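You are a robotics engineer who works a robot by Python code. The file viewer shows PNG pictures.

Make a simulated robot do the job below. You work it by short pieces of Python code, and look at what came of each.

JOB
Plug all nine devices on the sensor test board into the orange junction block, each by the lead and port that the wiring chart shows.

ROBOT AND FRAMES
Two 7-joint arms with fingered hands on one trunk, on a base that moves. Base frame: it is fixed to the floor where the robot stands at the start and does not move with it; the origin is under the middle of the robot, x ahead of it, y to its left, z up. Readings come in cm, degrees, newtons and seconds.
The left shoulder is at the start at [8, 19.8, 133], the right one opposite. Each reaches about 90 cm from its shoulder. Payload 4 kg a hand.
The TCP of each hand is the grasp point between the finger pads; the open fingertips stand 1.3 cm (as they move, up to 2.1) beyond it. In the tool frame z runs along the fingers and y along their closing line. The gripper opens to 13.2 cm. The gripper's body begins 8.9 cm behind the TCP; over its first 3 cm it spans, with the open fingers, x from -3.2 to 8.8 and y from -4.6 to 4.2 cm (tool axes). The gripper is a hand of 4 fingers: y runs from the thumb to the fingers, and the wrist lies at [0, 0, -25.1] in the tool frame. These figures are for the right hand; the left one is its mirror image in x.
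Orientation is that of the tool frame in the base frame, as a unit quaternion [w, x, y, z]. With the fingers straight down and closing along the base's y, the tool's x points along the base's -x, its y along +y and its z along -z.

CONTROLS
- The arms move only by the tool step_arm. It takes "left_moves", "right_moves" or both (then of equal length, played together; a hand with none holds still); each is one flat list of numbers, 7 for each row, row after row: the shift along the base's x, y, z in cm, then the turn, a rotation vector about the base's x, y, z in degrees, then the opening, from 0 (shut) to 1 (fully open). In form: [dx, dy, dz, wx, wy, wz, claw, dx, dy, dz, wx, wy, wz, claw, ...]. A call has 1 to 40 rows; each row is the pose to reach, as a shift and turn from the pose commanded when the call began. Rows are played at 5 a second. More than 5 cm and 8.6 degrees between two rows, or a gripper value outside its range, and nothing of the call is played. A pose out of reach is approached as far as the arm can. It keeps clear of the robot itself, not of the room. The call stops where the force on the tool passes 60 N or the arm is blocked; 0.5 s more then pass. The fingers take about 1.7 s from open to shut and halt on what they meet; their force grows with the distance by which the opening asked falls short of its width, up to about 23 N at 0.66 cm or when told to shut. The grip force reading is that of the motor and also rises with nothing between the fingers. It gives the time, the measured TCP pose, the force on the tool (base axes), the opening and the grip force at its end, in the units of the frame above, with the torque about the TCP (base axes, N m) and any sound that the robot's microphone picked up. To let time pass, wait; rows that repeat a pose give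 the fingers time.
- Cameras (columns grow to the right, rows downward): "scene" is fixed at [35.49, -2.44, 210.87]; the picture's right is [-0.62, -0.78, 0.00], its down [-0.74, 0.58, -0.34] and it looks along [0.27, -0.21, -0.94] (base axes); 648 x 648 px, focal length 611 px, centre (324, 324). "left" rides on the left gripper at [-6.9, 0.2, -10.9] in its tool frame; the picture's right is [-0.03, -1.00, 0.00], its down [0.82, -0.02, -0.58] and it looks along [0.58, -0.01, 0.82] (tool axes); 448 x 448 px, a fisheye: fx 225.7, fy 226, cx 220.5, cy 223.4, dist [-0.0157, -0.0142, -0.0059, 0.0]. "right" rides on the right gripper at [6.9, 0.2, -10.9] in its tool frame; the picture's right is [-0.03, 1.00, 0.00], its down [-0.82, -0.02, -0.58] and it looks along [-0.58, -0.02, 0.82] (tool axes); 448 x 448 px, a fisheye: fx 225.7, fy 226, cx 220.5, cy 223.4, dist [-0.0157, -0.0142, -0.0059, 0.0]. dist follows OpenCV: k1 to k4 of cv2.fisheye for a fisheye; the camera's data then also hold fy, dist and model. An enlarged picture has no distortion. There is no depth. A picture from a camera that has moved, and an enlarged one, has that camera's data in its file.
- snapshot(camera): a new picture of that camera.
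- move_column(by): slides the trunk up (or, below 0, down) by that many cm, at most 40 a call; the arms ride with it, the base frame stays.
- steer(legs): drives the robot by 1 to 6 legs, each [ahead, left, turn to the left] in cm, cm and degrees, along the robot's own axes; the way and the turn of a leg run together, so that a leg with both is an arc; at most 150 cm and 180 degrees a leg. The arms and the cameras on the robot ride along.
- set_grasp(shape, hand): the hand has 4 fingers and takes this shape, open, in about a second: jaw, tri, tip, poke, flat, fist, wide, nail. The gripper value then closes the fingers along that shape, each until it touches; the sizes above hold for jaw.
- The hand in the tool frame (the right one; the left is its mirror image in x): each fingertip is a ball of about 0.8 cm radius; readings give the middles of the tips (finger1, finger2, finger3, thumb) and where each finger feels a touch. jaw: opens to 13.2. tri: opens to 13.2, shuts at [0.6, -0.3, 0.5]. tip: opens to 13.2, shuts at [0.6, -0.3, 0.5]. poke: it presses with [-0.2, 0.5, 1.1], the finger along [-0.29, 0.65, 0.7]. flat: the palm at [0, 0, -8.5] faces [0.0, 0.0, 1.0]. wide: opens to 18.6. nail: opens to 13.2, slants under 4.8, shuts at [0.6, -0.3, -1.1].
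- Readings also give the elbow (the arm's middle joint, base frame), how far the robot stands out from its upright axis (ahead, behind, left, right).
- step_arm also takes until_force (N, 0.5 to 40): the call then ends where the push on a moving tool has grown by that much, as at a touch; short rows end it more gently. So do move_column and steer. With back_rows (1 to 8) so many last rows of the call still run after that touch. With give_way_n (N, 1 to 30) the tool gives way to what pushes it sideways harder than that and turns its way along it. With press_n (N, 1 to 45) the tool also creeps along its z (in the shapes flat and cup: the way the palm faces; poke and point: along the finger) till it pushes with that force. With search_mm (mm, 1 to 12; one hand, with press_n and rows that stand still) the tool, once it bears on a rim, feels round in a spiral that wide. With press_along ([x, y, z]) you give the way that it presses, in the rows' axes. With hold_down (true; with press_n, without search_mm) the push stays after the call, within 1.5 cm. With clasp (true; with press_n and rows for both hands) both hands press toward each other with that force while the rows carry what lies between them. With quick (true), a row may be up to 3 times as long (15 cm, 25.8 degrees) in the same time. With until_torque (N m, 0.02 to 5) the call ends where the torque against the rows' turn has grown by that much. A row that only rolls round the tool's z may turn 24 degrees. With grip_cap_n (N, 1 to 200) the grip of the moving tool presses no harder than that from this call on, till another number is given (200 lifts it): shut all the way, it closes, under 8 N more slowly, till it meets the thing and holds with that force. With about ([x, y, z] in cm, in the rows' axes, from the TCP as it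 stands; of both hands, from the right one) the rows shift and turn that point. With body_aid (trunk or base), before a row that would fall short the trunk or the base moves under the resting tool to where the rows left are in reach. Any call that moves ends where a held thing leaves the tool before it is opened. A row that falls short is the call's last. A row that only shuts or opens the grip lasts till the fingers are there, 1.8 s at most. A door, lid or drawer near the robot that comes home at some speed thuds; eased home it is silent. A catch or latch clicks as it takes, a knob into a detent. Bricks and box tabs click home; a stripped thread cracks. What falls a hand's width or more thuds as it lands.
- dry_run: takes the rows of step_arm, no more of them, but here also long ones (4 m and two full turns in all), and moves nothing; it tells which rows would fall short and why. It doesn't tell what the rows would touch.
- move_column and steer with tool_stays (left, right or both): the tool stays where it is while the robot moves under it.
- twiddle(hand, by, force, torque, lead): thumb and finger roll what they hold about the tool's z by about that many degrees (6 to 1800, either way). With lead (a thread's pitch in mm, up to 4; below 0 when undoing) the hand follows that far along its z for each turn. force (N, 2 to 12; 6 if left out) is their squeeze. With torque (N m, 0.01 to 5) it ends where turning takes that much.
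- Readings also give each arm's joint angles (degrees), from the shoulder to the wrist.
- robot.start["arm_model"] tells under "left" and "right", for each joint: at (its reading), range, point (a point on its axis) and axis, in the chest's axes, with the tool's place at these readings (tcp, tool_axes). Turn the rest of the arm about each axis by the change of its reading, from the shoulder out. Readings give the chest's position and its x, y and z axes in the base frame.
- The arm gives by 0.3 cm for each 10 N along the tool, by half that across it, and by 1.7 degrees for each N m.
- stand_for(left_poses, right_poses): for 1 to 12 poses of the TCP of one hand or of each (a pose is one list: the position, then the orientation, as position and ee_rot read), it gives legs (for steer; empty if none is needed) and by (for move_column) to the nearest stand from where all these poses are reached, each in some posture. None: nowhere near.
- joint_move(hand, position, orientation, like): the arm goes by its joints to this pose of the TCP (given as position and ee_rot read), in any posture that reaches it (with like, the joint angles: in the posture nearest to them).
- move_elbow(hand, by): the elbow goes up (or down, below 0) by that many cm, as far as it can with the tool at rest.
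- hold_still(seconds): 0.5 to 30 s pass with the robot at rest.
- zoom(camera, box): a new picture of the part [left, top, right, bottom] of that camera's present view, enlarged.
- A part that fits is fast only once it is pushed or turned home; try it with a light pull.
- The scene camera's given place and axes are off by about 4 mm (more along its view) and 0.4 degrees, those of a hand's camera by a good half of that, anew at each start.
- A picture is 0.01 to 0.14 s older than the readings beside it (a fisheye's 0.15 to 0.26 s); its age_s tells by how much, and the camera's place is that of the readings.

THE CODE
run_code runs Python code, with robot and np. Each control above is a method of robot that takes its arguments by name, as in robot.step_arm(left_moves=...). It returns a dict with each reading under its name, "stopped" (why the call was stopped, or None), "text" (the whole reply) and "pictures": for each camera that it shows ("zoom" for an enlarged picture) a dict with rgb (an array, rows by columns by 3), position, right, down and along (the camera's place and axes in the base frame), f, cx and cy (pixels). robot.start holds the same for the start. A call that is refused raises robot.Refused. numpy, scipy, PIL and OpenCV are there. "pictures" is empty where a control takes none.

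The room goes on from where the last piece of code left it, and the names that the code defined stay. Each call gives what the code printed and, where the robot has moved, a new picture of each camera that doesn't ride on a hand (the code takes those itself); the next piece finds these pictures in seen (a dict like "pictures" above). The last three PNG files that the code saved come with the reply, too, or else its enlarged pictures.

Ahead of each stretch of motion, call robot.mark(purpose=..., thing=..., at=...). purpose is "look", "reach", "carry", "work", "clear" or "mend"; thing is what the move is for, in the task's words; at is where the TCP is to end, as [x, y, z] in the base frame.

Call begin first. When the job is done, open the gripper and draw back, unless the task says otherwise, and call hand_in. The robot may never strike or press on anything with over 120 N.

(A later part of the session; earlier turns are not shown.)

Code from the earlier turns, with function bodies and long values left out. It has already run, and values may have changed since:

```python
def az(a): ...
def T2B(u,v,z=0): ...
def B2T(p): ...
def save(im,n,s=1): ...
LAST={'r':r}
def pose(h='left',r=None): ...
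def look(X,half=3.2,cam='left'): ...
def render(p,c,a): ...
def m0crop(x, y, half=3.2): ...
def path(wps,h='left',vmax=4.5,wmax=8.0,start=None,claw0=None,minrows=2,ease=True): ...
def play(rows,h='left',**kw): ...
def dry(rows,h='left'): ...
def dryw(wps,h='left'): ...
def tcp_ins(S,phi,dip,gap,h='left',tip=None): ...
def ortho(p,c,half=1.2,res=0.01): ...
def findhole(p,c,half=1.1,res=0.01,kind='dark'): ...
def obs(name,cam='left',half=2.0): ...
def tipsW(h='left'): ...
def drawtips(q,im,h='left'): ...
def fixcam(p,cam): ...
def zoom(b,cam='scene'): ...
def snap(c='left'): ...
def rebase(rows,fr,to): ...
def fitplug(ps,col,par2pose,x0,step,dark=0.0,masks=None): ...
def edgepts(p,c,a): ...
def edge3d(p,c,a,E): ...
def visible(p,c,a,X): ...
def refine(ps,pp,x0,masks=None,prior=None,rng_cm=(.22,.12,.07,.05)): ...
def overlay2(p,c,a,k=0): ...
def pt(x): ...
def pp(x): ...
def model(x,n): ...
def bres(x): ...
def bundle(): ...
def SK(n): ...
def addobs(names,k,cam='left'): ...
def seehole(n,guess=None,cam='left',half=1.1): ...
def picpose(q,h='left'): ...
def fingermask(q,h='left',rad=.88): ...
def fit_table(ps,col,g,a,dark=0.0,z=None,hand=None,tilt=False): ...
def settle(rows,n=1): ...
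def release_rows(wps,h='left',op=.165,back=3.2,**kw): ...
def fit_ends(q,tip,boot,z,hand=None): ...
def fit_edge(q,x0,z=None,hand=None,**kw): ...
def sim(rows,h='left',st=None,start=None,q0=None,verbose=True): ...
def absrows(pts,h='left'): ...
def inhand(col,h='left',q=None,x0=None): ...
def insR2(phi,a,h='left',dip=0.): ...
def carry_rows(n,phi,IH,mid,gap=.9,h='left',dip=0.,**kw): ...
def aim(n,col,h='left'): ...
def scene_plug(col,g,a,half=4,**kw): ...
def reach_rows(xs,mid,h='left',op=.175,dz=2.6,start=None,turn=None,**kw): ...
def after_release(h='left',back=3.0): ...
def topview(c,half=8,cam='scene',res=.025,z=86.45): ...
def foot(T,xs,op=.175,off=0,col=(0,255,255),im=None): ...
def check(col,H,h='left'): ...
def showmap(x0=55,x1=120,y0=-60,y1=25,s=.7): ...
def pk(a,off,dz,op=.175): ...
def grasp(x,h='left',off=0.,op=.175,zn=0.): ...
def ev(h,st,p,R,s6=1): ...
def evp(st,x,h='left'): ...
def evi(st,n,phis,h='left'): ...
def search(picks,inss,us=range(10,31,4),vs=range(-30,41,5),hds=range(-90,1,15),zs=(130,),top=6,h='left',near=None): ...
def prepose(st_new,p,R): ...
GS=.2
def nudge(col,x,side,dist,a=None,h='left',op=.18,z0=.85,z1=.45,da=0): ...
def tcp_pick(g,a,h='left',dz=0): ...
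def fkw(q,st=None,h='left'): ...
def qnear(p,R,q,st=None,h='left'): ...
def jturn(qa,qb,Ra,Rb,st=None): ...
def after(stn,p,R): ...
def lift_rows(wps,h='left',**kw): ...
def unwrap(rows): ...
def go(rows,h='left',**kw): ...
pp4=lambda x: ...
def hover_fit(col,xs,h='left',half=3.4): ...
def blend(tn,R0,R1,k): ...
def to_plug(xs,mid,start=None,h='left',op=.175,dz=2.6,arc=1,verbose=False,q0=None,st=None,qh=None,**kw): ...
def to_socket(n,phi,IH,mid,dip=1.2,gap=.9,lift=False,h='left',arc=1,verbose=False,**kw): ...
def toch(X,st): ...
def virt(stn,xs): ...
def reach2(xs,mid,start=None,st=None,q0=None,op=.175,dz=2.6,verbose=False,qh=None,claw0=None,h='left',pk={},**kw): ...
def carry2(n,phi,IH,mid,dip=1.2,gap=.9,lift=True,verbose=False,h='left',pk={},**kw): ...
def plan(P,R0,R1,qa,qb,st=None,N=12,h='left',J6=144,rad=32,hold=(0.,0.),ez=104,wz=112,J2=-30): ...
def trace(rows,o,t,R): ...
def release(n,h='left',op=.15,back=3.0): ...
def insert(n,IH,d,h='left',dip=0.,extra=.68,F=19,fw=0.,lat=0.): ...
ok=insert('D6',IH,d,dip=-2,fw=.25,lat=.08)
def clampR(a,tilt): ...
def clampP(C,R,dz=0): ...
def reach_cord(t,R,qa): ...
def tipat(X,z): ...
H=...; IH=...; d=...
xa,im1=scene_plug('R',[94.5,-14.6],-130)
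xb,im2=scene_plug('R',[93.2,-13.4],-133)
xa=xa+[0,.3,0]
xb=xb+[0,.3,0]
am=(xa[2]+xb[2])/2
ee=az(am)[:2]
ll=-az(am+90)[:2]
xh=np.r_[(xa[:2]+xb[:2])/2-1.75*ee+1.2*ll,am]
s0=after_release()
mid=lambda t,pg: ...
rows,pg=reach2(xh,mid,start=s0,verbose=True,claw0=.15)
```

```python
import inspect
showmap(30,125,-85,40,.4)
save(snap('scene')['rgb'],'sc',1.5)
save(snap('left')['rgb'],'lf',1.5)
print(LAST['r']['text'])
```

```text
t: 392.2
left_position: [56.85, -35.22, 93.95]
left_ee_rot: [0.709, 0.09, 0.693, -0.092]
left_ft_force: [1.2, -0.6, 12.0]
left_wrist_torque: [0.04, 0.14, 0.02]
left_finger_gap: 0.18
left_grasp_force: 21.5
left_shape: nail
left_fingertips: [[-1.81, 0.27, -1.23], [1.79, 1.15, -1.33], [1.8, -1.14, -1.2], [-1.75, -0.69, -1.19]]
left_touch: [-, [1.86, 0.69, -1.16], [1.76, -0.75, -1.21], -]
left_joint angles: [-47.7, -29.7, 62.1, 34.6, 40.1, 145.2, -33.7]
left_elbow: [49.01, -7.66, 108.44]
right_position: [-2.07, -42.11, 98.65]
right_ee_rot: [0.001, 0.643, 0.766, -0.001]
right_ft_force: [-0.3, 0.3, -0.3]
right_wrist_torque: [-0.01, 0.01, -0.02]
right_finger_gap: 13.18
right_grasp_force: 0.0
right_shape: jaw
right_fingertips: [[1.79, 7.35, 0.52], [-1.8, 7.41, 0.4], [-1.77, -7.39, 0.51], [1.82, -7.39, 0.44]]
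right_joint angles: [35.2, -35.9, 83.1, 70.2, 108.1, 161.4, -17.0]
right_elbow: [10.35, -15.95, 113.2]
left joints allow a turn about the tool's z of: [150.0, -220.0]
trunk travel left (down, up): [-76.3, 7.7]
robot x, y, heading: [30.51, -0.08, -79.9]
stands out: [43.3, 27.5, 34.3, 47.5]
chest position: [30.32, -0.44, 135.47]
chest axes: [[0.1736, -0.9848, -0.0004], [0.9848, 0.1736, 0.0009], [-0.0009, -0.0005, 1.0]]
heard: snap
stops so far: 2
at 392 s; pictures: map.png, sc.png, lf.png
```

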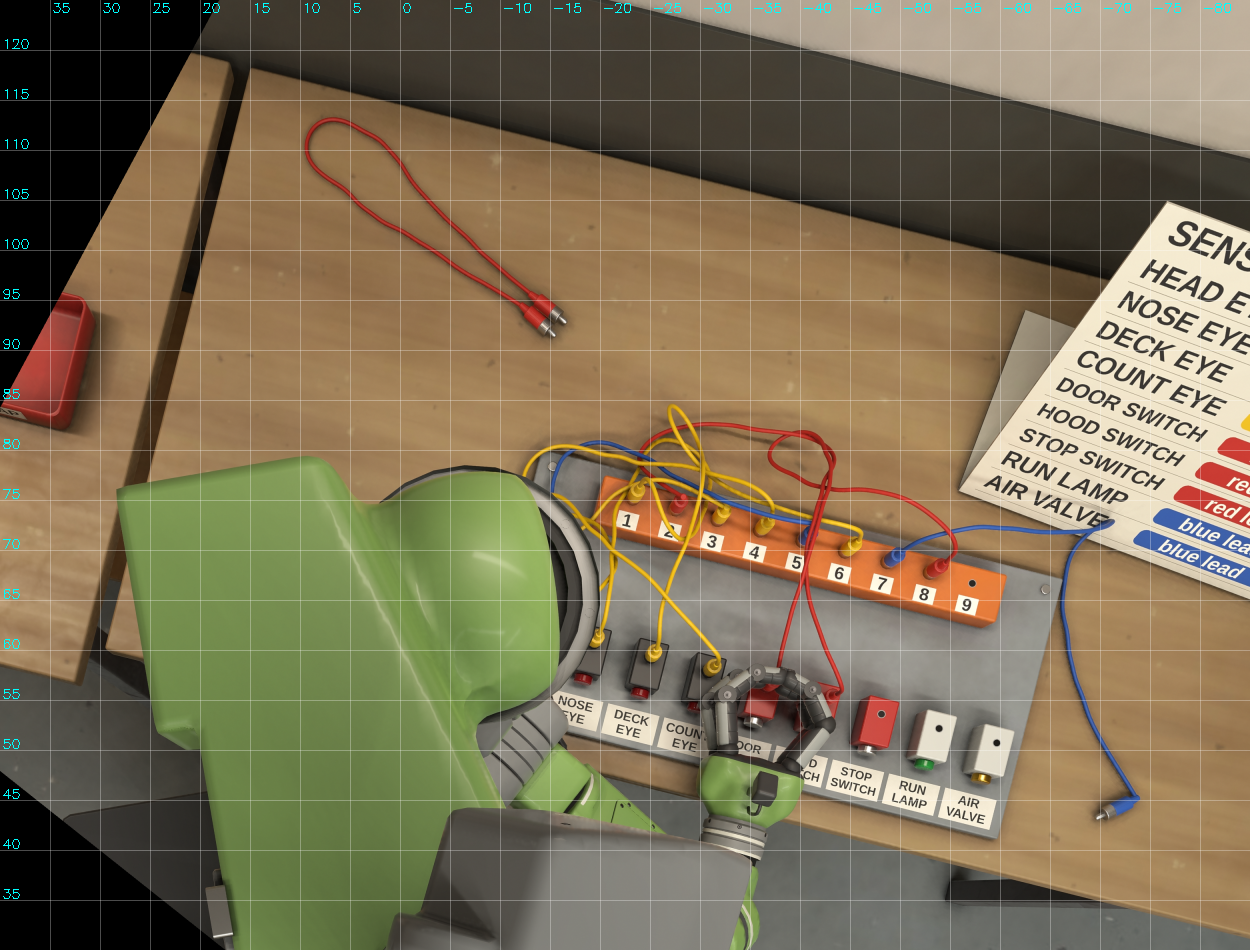

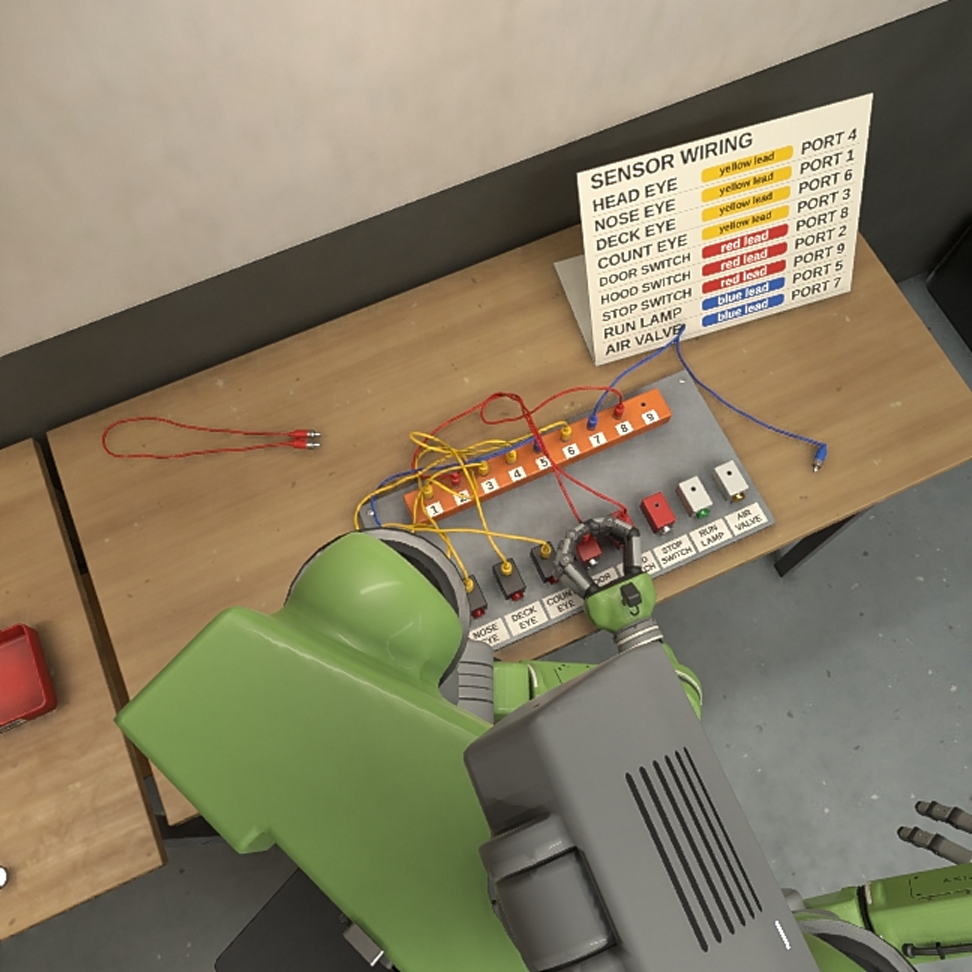

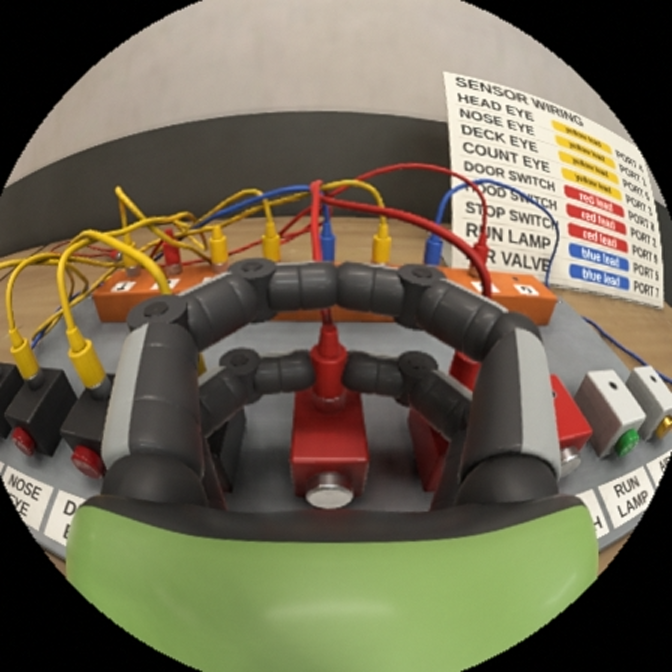

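```python
st0=after_release()
for nm,m in dict(a=lambda t,pg:[t+[.2,0,6.5],T2B(66.5,-19.5,106),T2B(78,-15,107.5),T2B(88,-3,104),pg+[-2,-3,8],pg+[-.2,-.3,2.5]],
                 b=lambda t,pg:[t+[.2,-.5,6.5],T2B(66.5,-22.5,106),T2B(78,-20,107.5),T2B(89,-6,104),pg+[-2,-3,8],pg+[-.2,-.3,2.5]]).items():
    rows,pg=reach2(xh,m,start=st0,claw0=.15,verbose=(nm=='b'))
print(B2T(st0[0][:2]),B2T(pg[:2]))
```

```text
sim n 19 wrist radius min 30.3 dist 34.3 50.2 margin 10.7 step 15.9 J2min -42.0 J6 132.0 153.0 end [ 73.  -3.  47.  60. 131. 132. -81.]
sim n 20 wrist radius min 30.9 dist 35.9 50.4 margin 10.4 step 15.0 J2min -38.0 J6 132.0 154.0 end [ 73.  -3.  47.  60. 131. 132. -81.]
[ 60.7 -20.6] 97.0 low [ 60. -21.] 92.0 wrist [ 36. -20.] 96.0 r 32.0 [-53. -33.  72.  29.  34. 154. -41.]
[ 61. -21.] 101.3 low [ 60. -21.] 97.0 wrist [ 36. -19.] 100.0 r 31.0 [-52. -38.  72.  44.  31. 150. -46.]
[ 63.5 -22.1] 104.5 low [ 62. -23.] 100.0 wrist [ 39. -22.] 105.0 r 32.0 [-46. -38.  71.  53.  34. 145. -47.]
[ 66.6 -22.3] 106.0 low [ 65. -23.] 102.0 wrist [ 42. -24.] 109.0 r 33.0 [-40. -36.  70.  60.  40. 142. -48.]
[ 70.1 -21.8] 106.8 low [ 68. -23.] 103.0 wrist [ 46. -26.] 112.0 r 34.0 [-32. -34.  70.  64.  46. 139. -50.]
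[ 73.9 -21. ] 107.3 low [ 72. -22.] 103.0 wrist [ 51. -26.] 115.0 r 35.0 [-24. -31.  69.  69.  52. 137. -52.]
[ 77.5 -20. ] 107.4 low [ 75. -22.] 104.0 wrist [ 56. -27.] 118.0 r 35.0 [-16. -29.  70.  70.  60. 135. -54.]
[ 81.  -18.6] 107.3 low [ 78. -21.] 104.0 wrist [ 61. -26.] 120.0 r 36.0 [ -8. -26.  69.  72.  67. 135. -57.]
[ 83.8 -15.5] 106.6 low [ 81. -18.] 104.0 wrist [ 66. -24.] 122.0 r 35.0 [  1. -27.  70.  75.  74. 135. -59.]
[ 86.  -11.9] 105.7 low [ 83. -15.] 103.0 wrist [ 70. -20.] 123.0 r 35.0 [ 10. -26.  68.  79.  79. 137. -64.]
[88.  -8.3] 104.7 low [ 85. -11.] 103.0 wrist [ 74. -17.] 124.0 r 34.0 [ 19. -26.  68.  81.  86. 137. -67.]
[89.6 -4.5] 103.5 low [87. -8.] 102.0 wrist [ 78. -12.] 124.0 r 34.0 [ 29. -25.  66.  83.  92. 139. -71.]
[90.9 -0.6] 102.2 low [88. -4.] 101.0 wrist [81. -8.] 124.0 r 34.0 [ 39. -24.  66.  82. 100. 140. -74.]
[91.8  3.3] 100.6 low [89. -1.] 100.0 wrist [84. -3.] 124.0 r 35.0 [ 48. -24.  67.  79. 107. 139. -77.]
[92.6  7. ] 98.7 low [92.  5.] 98.0 wrist [87.  3.] 123.0 r 37.0 [ 57. -20.  64.  77. 113. 140. -81.]
[93.5 10.3] 96.1 low [93.  9.] 96.0 wrist [90.  8.] 121.0 r 39.0 [ 66. -16.  62.  70. 121. 139. -82.]
[94.2 12.4] 92.6 low [93. 11.] 92.0 wrist [93. 12.] 118.0 r 42.0 [ 71.  -9.  56.  63. 128. 136. -83.]
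[94.5 13.2] 89.7 low [94. 12.] 90.0 wrist [94. 13.] 115.0 r 43.0 [ 72.  -5.  51.  60. 131. 132. -81.]
[94.6 13.4] 88.4 low [94. 12.] 88.0 wrist [94. 13.] 113.0 r 44.0 [ 73.  -3.  47.  60. 131. 132. -81.]
[94.6 13.4] 88.4 low [94. 12.] 88.0 wrist [94. 13.] 113.0 r 44.0 [ 73.  -3.  47.  60. 131. 132. -81.]
[ 60.62213597 -20.55900636] [94.56889039 13.38383046]
at 392 s; pictures: none, as the robot has not moved
```

```python
for st in [(29.6,7.2,-79.9,135.4),(30,3,-80,135.4),(30,0,-80,135.4),(31,-2,-80,135.4),(30,0,-75,135.4),(30,3,-80,132),(30,0,-80,132),(31,-2,-80,132),(31,-5,-77,132),(31,-7.5,-77,135.4)]:
    print(st,round(evp(st,xa),1),round(evp(st,xb),1),[ (round(a),b) for a,b in [evi(st,'P9',(10,15)),evi(st,'D7',(0,5)),evi(st,'D8',(0,5)),evi(st,'D9',(0,5))]], round(evp(st,[44.4,-70.6,118]),1))
```

```text
(29.6, 7.2, -79.9, 135.4) 34.4 34.4 [(-3, 10), (20, 0), (3, 0), (-99, 0)] -99
(30, 3, -80, 135.4) 32.1 31.0 [(10, 10), (25, 5), (15, 0), (-1, 0)] -99
(30, 0, -80, 135.4) 28.3 27.2 [(19, 10), (23, 5), (24, 0), (8, 0)] -99
(31, -2, -80, 135.4) 25.5 24.3 [(24, 10), (16, 0), (25, 0), (12, 0)] -1.3
(30, 0, -75, 135.4) 34.3 34.3 [(13, 10), (23, 5), (19, 0), (2, 0)] -99
(30, 3, -80, 132) 27.6 25.2 [(19, 10), (23, 5), (24, 0), (7, 0)] -99
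(30, 0, -80, 132) 28.3 26.0 [(28, 10), (20, 5), (27, 5), (16, 0)] -4.4
(31, -2, -80, 132) 25.5 24.3 [(33, 10), (14, 0), (24, 0), (21, 0)] 3.6
(31, -5, -77, 132) 26.3 25.0 [(32, 15), (13, 0), (19, 5), (27, 0)] 10.6
(31, -7.5, -77, 135.4) 23.3 22.0 [(28, 15), (8, 0), (18, 5), (25, 0)] 14.6
at 392 s; pictures: none, as the robot has not moved
```

```python
release('D5')
m=lambda t,pg:[t+[.1,-.6,6.5],T2B(66.5,-22.5,106),T2B(78,-20,107.5),T2B(89,-6,104),pg+[-2,-3,8],pg+[-.2,-.3,2.5]]
rows,pg=reach2(xh,m); r=dry(unwrap(rows))
if 'short' not in r['text'] or 'no row' in r['text'].lower():
    robot.mark(purpose='reach',thing='red lead for port 9',at=pg.tolist()); go(rows)
    save(snap('left')['rgb'],'lf',1.5)
```

```text
t 393.5 stopped None {'position': [53.98, -34.27, 94.54], 'ee_rot': [0.709, 0.091, 0.693, -0.09], 'ft_force': [0.4, -0.8, -0.8], 'wrist_torque': [-0.01, -0.01, 0.07], 'finger_gap': 1.93, 'grasp_force': 0.0, 'fingertips': [[-1.77, 1.8, -1.11], [1.74, 1.75, -1.02], [1.74, -1.82, -0.99], [-1.77, -1.77, -1.04]], 'joint angles': [-52.8, -28.6, 65.8, 29.5, 32.8, 156.9, -42.5], 'elbow': [47.72, -8.34, 109.23]}
  >> left joints allow a turn about the tool's z of: [140.0, -230.0] | stops so far: 2
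sim n 20 wrist radius min 30.9 dist 35.8 50.5 margin 10.0 step 10.8 J2min -39.0 J6 132.0 154.0 end [ 73.  -3.  48.  60. 131. 132. -81.]
dry 20 every row is in reach
left fingertips at the last pose, as now bent (base frame): [[94.9, -7.1, 89.5], [92.5, -9.9, 89.5], [95.3, -12.2, 89.4], [97.6, -9.5, 89.4]]
t 398.1 stopped None {'position': [95.11, -9.54, 88.51], 'ee_rot': [0.005, -0.422, 0.907, 0.0], 'ft_force': [0.0, 0.1, 0.9], 'wrist_torque': [0.0, 0.03, 0.01], 'finger_gap': 2.2, 'grasp_force': 0.1, 'fingertips': [[-1.88, 1.86, -1.08], [1.81, 2.04, -1.12], [1.74, -1.94, -0.95], [-1.76, -2.01, -1.1]], 'joint angles': [73.5, -8.8, 64.0, 44.9, 136.6, 123.8, -76.8], 'elbow': [64.35, -6.19, 111.7]}
  >> left joints allow a turn about the tool's z of: [100.0, -260.0] | stops so far: 2
at 398 s; pictures: scene, lf.png
```

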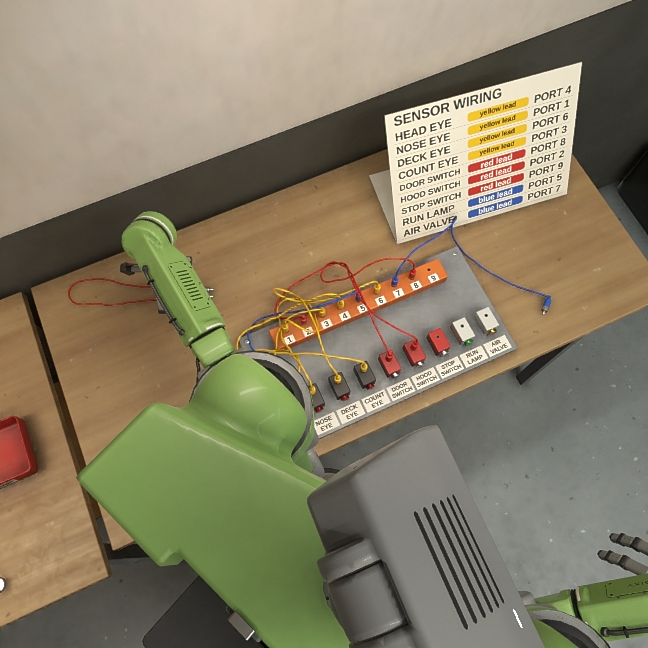

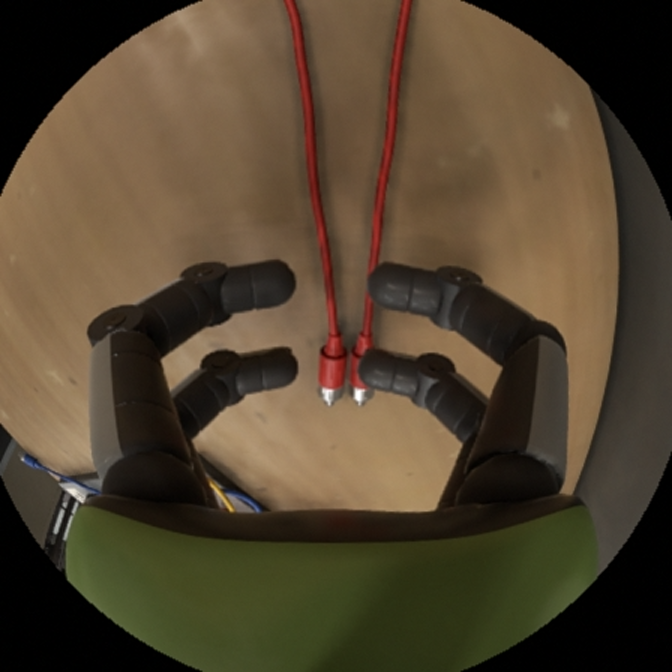

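```python
q=look([93.6,-13,86.5],3.6,'left')
xb2,ob=fit_edge(q,xb,hand='left',rng_cm=(.4,.25,.12,.07,.05)); rb=LAST['rms']
xa2,oa=fit_edge(q,xa+(xb2-xb),hand='left',rng_cm=(.25,.12,.07,.05)); ra=LAST['rms']
print(xb2.round(2),rb,xa2.round(2),ra,np.linalg.norm(xb2[:2]-xa2[:2]))
save(np.hstack([q['rgb'],ob,oa]),'fit',1.0)
print(GS)
t,R=pose(); 
for x in (xa2,xb2): print((R.T@(np.r_[x[:2],86.5]-t)).round(2))
```

```text
[  92.68  -13.   -132.13] 0.011279306533026827 [  93.89  -13.98 -127.49] 0.012710826747053006 1.5526214400175185
0.2
[ 4.2  -1.91  1.98]
[ 4.23 -0.36  1.97]
at 398 s; pictures: fit.png
```

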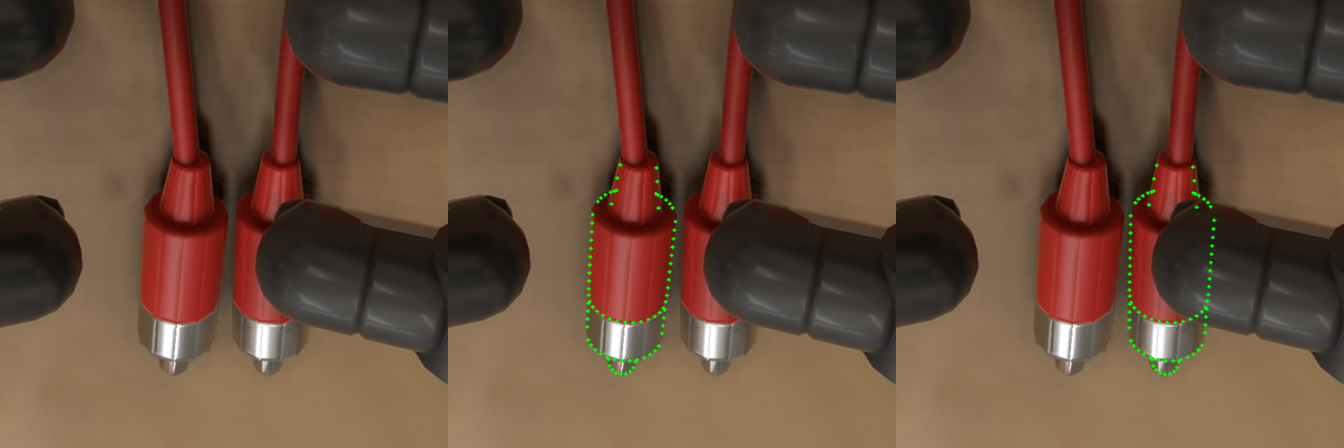

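```python
xa,xb=xa2,xb2; am=(xa[2]+xb[2])/2; ee=az(am)[:2]; ll=np.array([ee[1],-ee[0]]); 
if ll@(xb[:2]-xa[:2])<0: ll=-ll
c=(xa[:2]+xb[:2])/2
def FP(ax,lat,dz,op=.175):
    g=c+(ax+GS)*ee+(lat+1.95)*ll; p,R=tcp_pick(g,am,dz=dz); return (p,R,op)
print(pose()[1][:,1],ll)
robot.mark(purpose='work',thing='part the two plugs of the red lead',at=FP(.4,3.8,.5)[0].tolist())
r=play(absrows([FP(-1.95,-.1,2.0),FP(-1.95,-.05,1.3),FP(-1.95,0,.95),FP(-1.95,0,.75)]),until_force=3)
save(np.hstack([snap('left')['rgb'],look(np.r_[c,86.5],3.6)['rgb']]),'fit',1.4)
```

```text
[-0.76492818  0.64410177 -0.0042168 ] [-0.76817285  0.64024251]
t 399.6 stopped None {'position': [93.99, -9.56, 86.51], 'ee_rot': [0.003, -0.422, 0.907, 0.004], 'ft_force': [-0.2, -0.1, 0.7], 'wrist_torque': [-0.07, -0.02, -0.01], 'finger_gap': 2.23, 'grasp_force': 0.1, 'fingertips': [[-1.88, 1.86, -1.08], [1.81, 2.04, -1.12], [1.82, -1.86, -1.04], [-1.76, -2.01, -1.1]], 'touch': [None, None, [2.04, -2.41, -0.63], None], 'joint angles': [73.3, -10.5, 62.3, 46.3, 137.7, 121.5, -75.2], 'elbow': [63.41, -6.13, 111.3]}
  >> left joints allow a turn about the tool's z of: [100.0, -260.0] | stops so far: 2
at 400 s; pictures: scene, fit.png
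```

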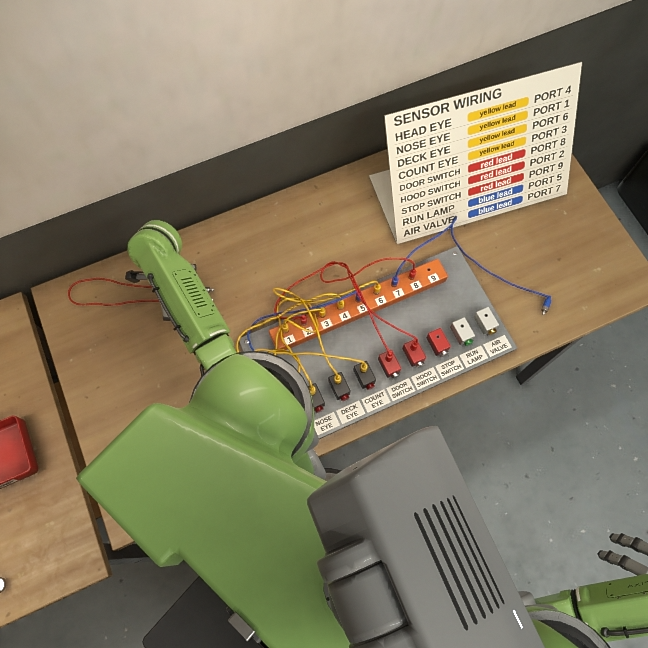

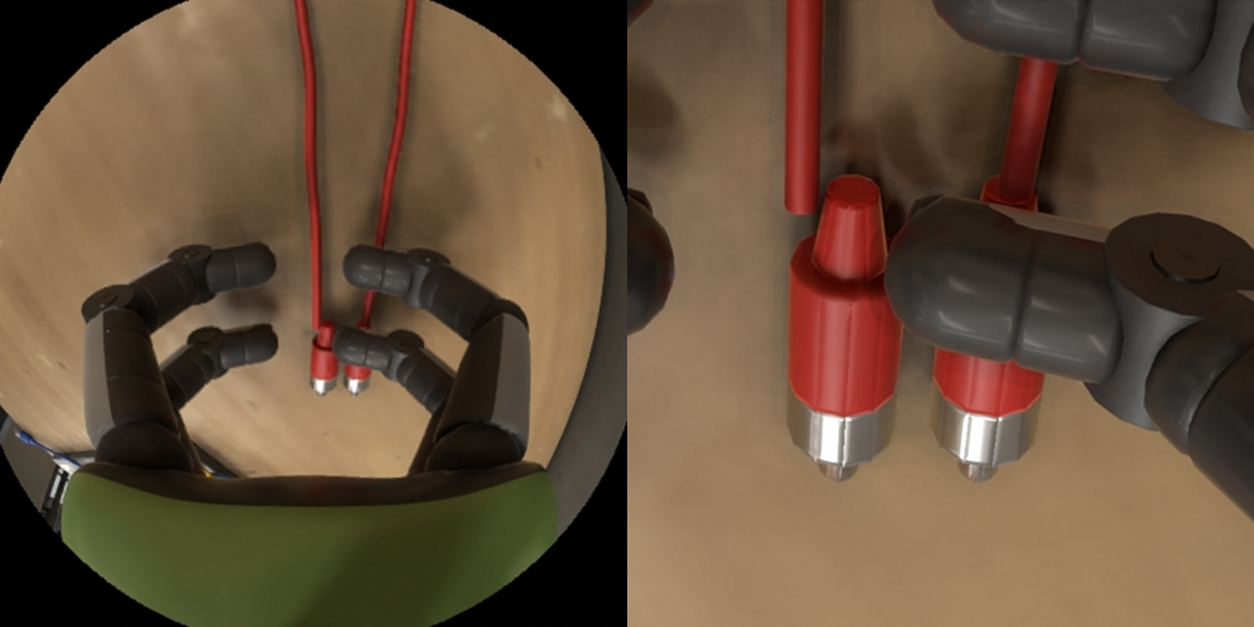

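```python
q=look(np.r_[c,86.5],3.6); print(q.get('age_s'))
save(np.hstack([snap('left')['rgb'],q['rgb']]),'fit',1.4)
```

```text
0.166
at 400 s; pictures: fit.png
```

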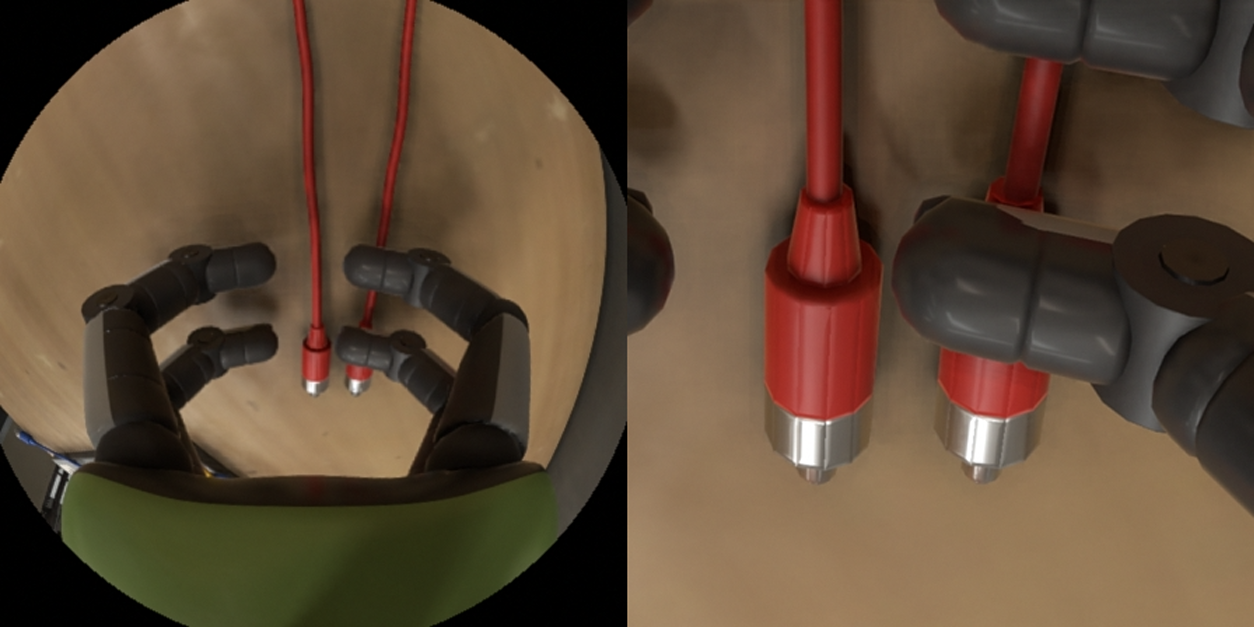

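```python
ph,Rh=tcp_pick(xa[:2],xa[2],dz=2.4)
pts=[FP(-1.9,.45,.72),FP(-1.45,1.1,.62),FP(-.8,1.9,.52),FP(-.3,2.8,.48),FP(-.1,3.6,.48),FP(-.1,3.5,.9),FP(-.1,3.0,2.2)]
pts+=[((pts[-1][0]+ph)/2+[0,0,.4],pts[-1][1],.175),(ph*.85+pts[-1][0]*.15+[0,0,.2],Rh,.175),(ph,Rh,.175),(ph,Rh,.175)]
r=play(absrows(pts))
x2=hover_fit('red',xa)
```

```text
t 403.0 stopped None {'position': [95.16, -12.21, 88.28], 'ee_rot': [0.005, -0.446, 0.895, 0.001], 'ft_force': [0.3, 0.0, 0.5], 'wrist_torque': [-0.01, -0.01, 0.01], 'finger_gap': 2.28, 'grasp_force': 0.0, 'fingertips': [[-1.88, 1.86, -1.08], [1.81, 2.04, -1.12], [1.83, -1.84, -0.92], [-1.76, -1.98, -1.0]], 'joint angles': [70.1, -7.0, 61.8, 44.5, 137.2, 122.7, -69.7], 'elbow': [64.44, -7.03, 111.97]}
  >> left joints allow a turn about the tool's z of: [110.0, -250.0] | stops so far: 2
Traceback (most recent call last):
  File "code115", line 2, in hover_fit
    q=look([xs[0],xs[1],86.8],half,h); x1,o=fit_table([q],col,xs[:2],xs[2],hand=h)
                                            ~~~~~~~~~^^^^^^^^^^^^^^^^^^^^^^^^^^^^^
  File "code43", line 5, in fit_table
    x=fitplug(ps,col,pp,[g[0],g[1],a],[.4,.4,6],masks=mk)
  File "code33", line 15, in fitplug
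    m,V=cmask(p['rgb'],col); w=np.ones_like(m) if not dark else np.where((V<dark)&(m<.5),0,1).astype(np.float32)
        ~~~~~^^^^^^^^^^^^^^
  File "code20", line 12, in cmask
    h0,hw,s0={'Y':(45,11,0.64),'R':(0,12,0.56),'B':(224,25,0.35)}[col]
             ~~~~~~~~~~~~~~~~~~~~~~~~~~~~~~~~~~~~~~~~~~~~~~~~~~~~^^^^^
KeyError: 'red'
at 403 s; pictures: scene, 1314_zoom.png
```

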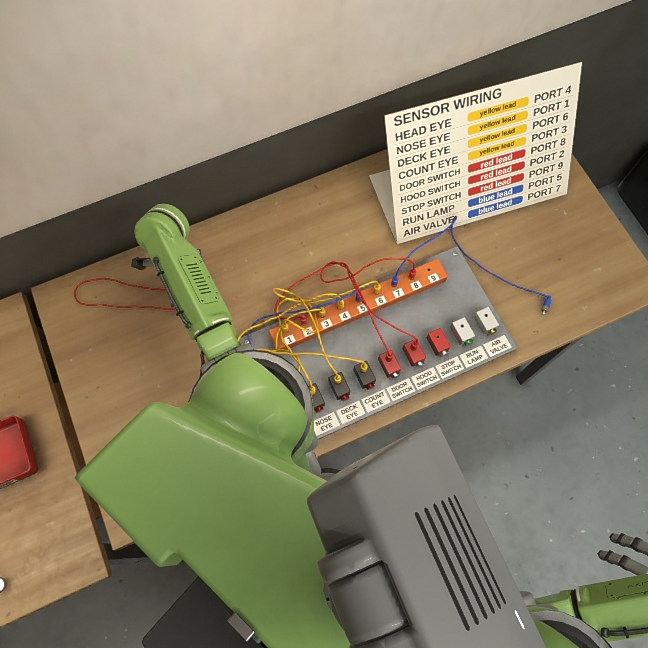

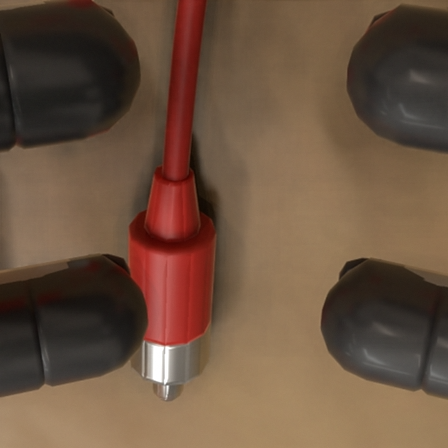

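```python
x2=hover_fit('R',xa+np.r_[1.1*ll,-4])
```

```text
fit [  92.54  -14.21 -128.57] moved [-0.5  -0.93  2.93] rms 0.007
at 403 s; pictures: fit.png
```

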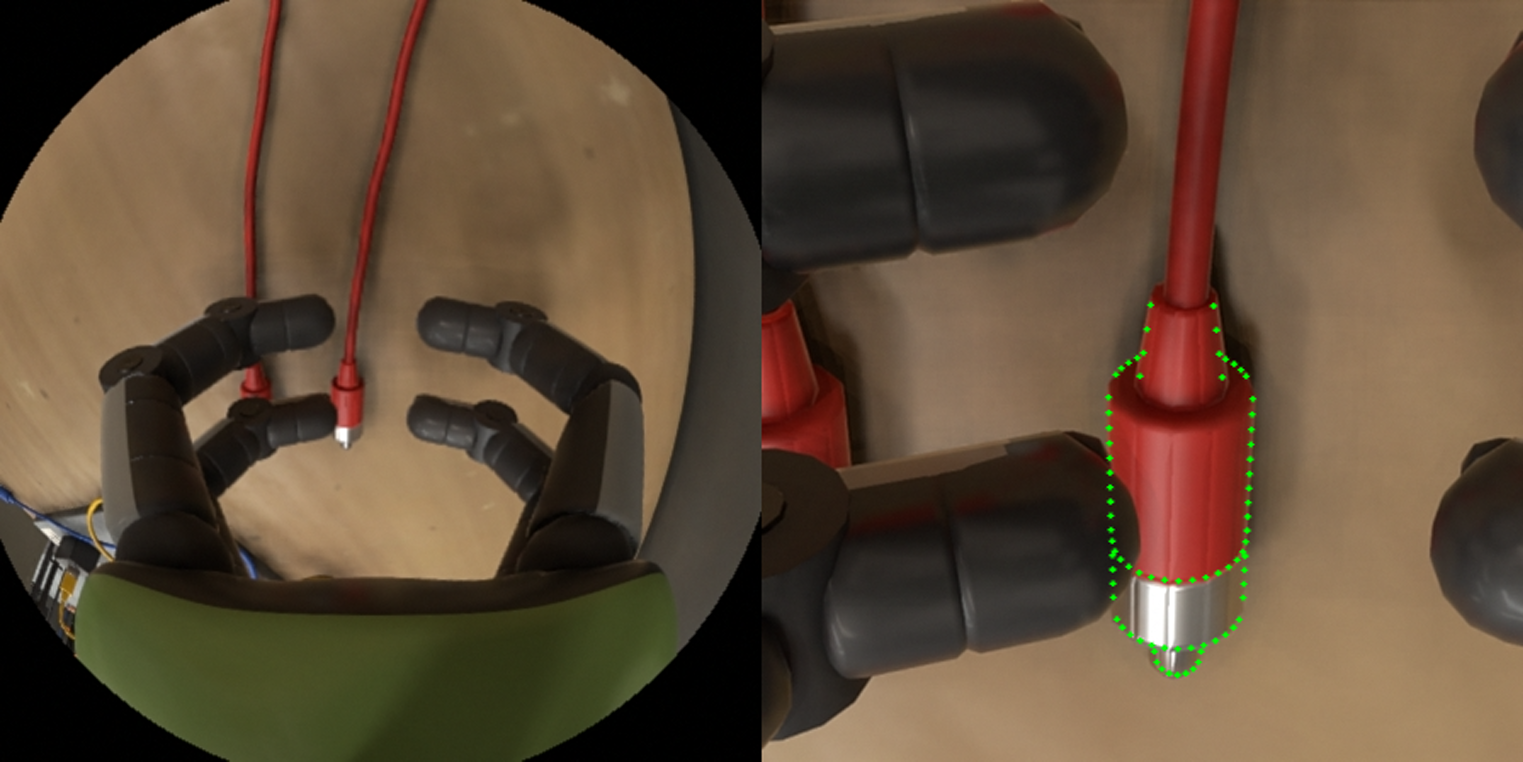

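```python
g=x2[:2]+3.8*ll
q=look([g[0],g[1],86.5],3.4,'left'); xn,o=fit_table([q],'R',g,-130,hand='left'); print(xn.round(2),LAST['rms'],(xn[:2]-x2[:2])@ll,(xn[:2]-x2[:2])@ee)
save(o[0],'fit',1.4)
```

```text
[  89.25  -11.98 -131.84] 0.008170540232167466 3.95489772828987 0.392627065600307
at 403 s; pictures: fit.png
```

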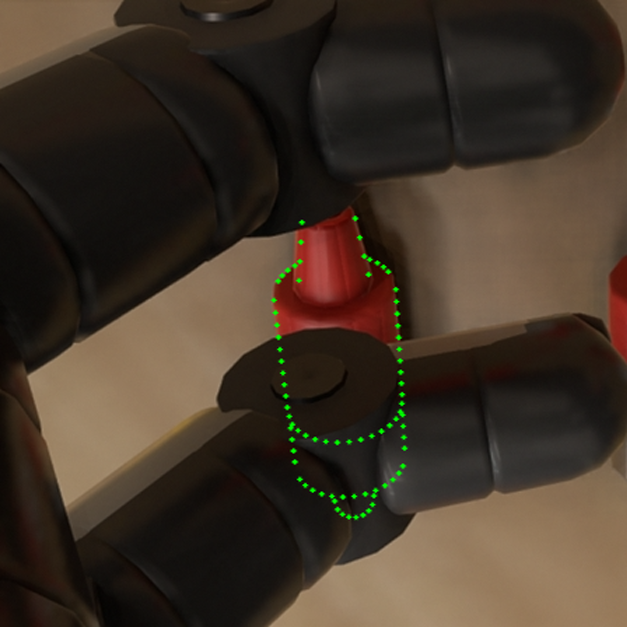

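```python
robot.mark(purpose='reach',thing='red lead for port 9',at=tcp_pick(x2[:2],x2[2])[0].tolist())
grasp(x2,off=-.33)
IH=inhand('R'); print(IH['x'].round(2),IH['zg'],IH['rms'],IH['a'].round(3))
save(np.hstack([snap('left')['rgb'],IH['im']]),'fit',1.5)
```

```text
t 404.3 stopped None {'position': [94.16, -12.95, 86.34], 'ee_rot': [0.001, -0.432, 0.902, 0.004], 'ft_force': [0.5, -1.1, 12.7], 'wrist_torque': [0.19, 0.53, 0.02], 'finger_gap': 2.33, 'grasp_force': 0.0, 'fingertips': [[-1.88, 1.86, -1.08], [1.75, 1.91, -1.09], [1.83, -1.84, -0.92], [-1.76, -1.98, -1.0]], 'touch': [None, [1.81, 4.31, -1.01], None, None], 'joint angles': [68.9, -7.6, 59.5, 45.1, 138.6, 120.1, -68.8], 'elbow': [64.05, -7.12, 111.3]}
  >> left joints allow a turn about the tool's z of: [110.0, -250.0] | stops so far: 2
t 406.3 stopped None {'position': [94.06, -13.01, 86.42], 'ee_rot': [0.003, -0.432, 0.902, 0.003], 'ft_force': [-0.2, 0.4, 3.3], 'mean force': [0.55, -0.45, 4.83], 'wrist_torque': [0.0, 0.12, 0.0], 'finger_gap': 0.19, 'grasp_force': 5.7, 'fingertips': [[-1.76, 0.33, -1.1], [1.77, 1.32, -1.1], [1.83, -1.15, -0.95], [-1.81, -0.85, -1.12]], 'touch': [None, [1.98, 0.69, -0.4], [2.08, -0.59, -0.41], None], 'joint angles': [68.9, -8.6, 60.2, 45.9, 138.5, 120.3, -68.9], 'elbow': [63.53, -7.44, 111.26]}
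  >> left joints allow a turn about the tool's z of: [110.0, -250.0] | stops so far: 2
[ 1.76  0.04  4.64 -0.4   0.5 ] 0.46278615412496193 0.00827301419851299 [ 0.997 -0.007  0.081]
at 406 s; pictures: scene, fit.png
```

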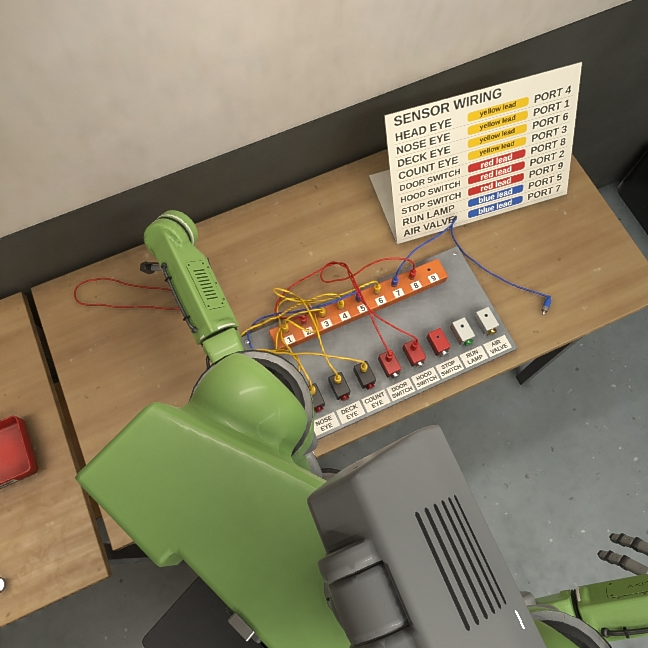

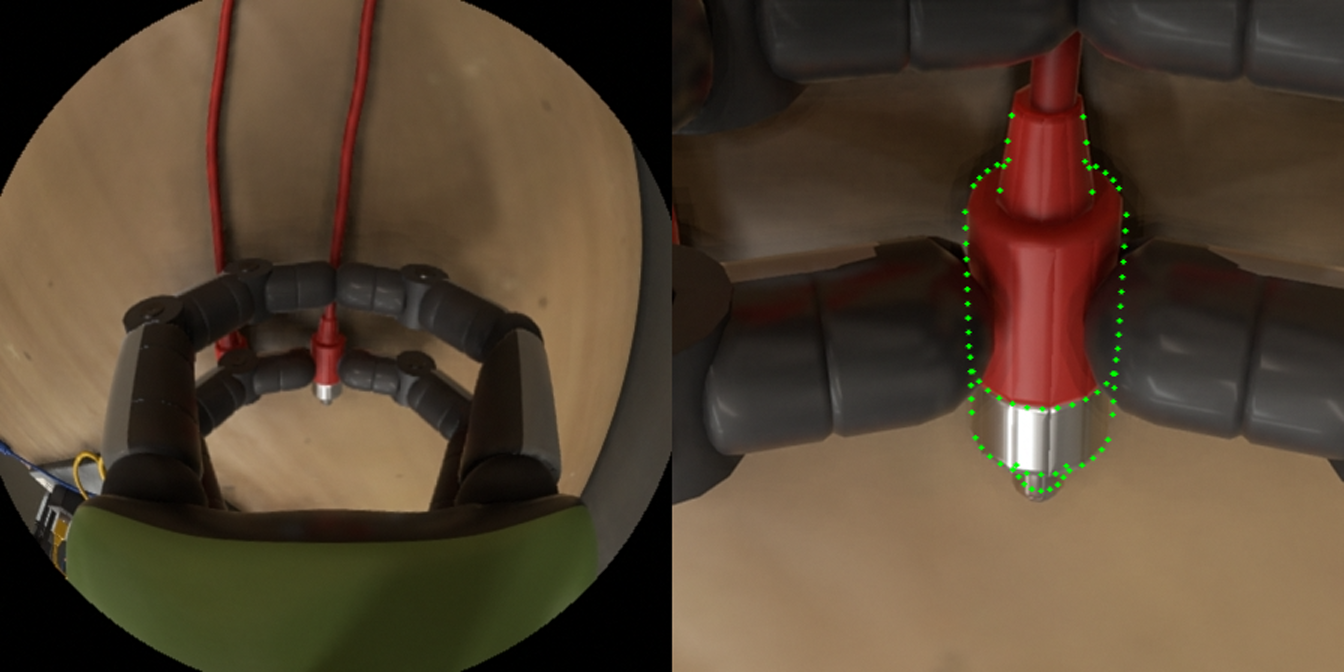

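```python
t,R=pose(); d=-R[:,1]*[1,1,0]
robot.mark(purpose='mend',thing='red lead for port 9',at=(t+2.6*d).tolist())
r=play([[*(d*.1+[0,0,.15]),0,0,0,0],[*(d*.7+[0,0,.15]),0,0,0,0],[*(d*1.6+[0,0,.12]),0,0,0,0],[*(d*2.4+[0,0,.05]),0,0,0,0],[*(d*2.6),0,0,0,0],[*(d*2.6),0,0,0,.175],[*(d*2.6),0,0,0,.175]])
x3=hover_fit('R',x2+np.r_[2.3*d[:2],0])
```

```text
t 408.4 stopped None {'position': [96.12, -14.52, 86.27], 'ee_rot': [0.004, -0.433, 0.901, 0.002], 'ft_force': [-0.8, 0.3, 0.4], 'mean force': [0.1, -0.01, 0.01], 'wrist_torque': [-0.01, 0.04, 0.02], 'finger_gap': 2.15, 'grasp_force': 0.1, 'fingertips': [[-1.75, 2.02, -1.11], [1.82, 2.02, -1.08], [1.78, -2.02, -1.11], [-1.74, -1.99, -1.13]], 'joint angles': [67.5, -2.0, 56.0, 42.4, 139.6, 118.4, -66.3], 'elbow': [65.79, -7.96, 111.6]}
  >> left joints allow a turn about the tool's z of: [110.0, -250.0] | stops so far: 2
fit [  94.89  -16.29 -127.32] moved [ 0.56 -0.64  1.24] rms 0.012
at 408 s; pictures: scene, fit.png
```

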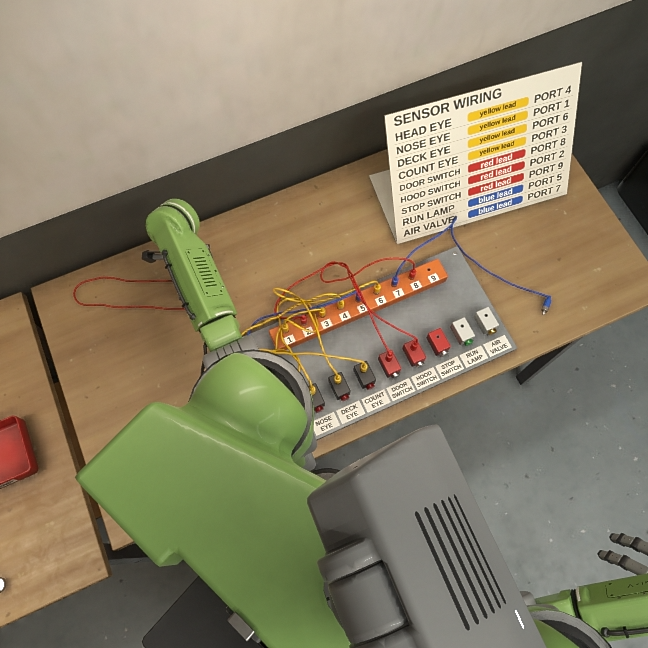

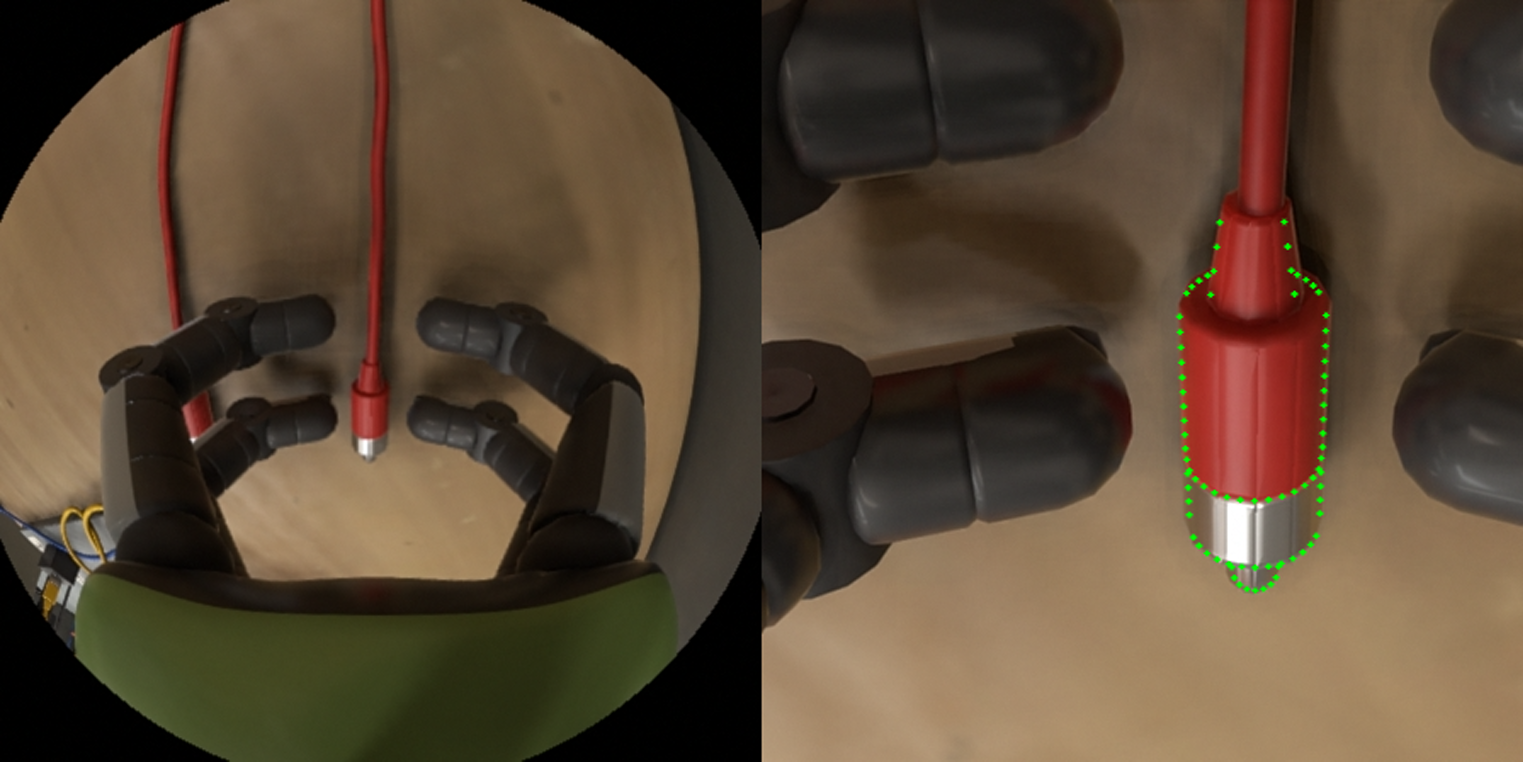

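```python
robot.mark(purpose='reach',thing='red lead for port 9',at=tcp_pick(x3[:2],x3[2])[0].tolist())
grasp(x3)
IH=inhand('R'); print(IH['x'].round(2),IH['zg'],IH['rms'],IH['a'].round(3))
save(np.hstack([snap('left')['rgb'],IH['im']]),'fit',1.5)
```

```text
t 409.4 stopped None {'position': [96.24, -14.79, 85.8], 'ee_rot': [0.003, -0.442, 0.897, 0.003], 'ft_force': [-0.5, -0.6, 0.8], 'wrist_torque': [0.01, -0.03, 0.02], 'finger_gap': 2.15, 'grasp_force': 0.0, 'fingertips': [[-1.75, 2.02, -1.11], [1.82, 2.02, -1.08], [1.78, -2.02, -1.11], [-1.74, -1.99, -1.13]], 'joint angles': [67.2, -1.3, 54.8, 42.3, 140.0, 117.6, -64.3], 'elbow': [65.96, -8.14, 111.73]}
  >> left joints allow a turn about the tool's z of: [110.0, -240.0] | stops so far: 2
t 411.5 stopped None {'position': [96.18, -14.95, 85.7], 'ee_rot': [0.004, -0.442, 0.897, 0.003], 'ft_force': [1.1, 0.1, 0.8], 'mean force': [0.38, 0.12, 1.71], 'wrist_torque': [0.04, -0.03, 0.01], 'finger_gap': 0.43, 'grasp_force': 4.9, 'fingertips': [[-1.86, 0.71, -1.1], [1.88, 1.31, -1.09], [1.8, -1.27, -1.13], [-1.76, -0.79, -1.08]], 'touch': [[-1.81, 0.65, -0.4], [1.83, 0.71, -1.12], [1.85, -0.69, -1.0], [-1.89, -0.76, -0.32]], 'joint angles': [67.2, -1.3, 54.6, 42.3, 140.0, 117.4, -64.1], 'elbow': [66.23, -8.08, 111.47]}
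  >> left joints allow a turn about the tool's z of: [110.0, -240.0] | stops so far: 2
[ 2.13  0.05 -1.94 -1.38  0.31] 0.3651178142898738 0.006697265632394003 [ 0.999 -0.024 -0.034]
at 413 s; pictures: scene, fit.png
```

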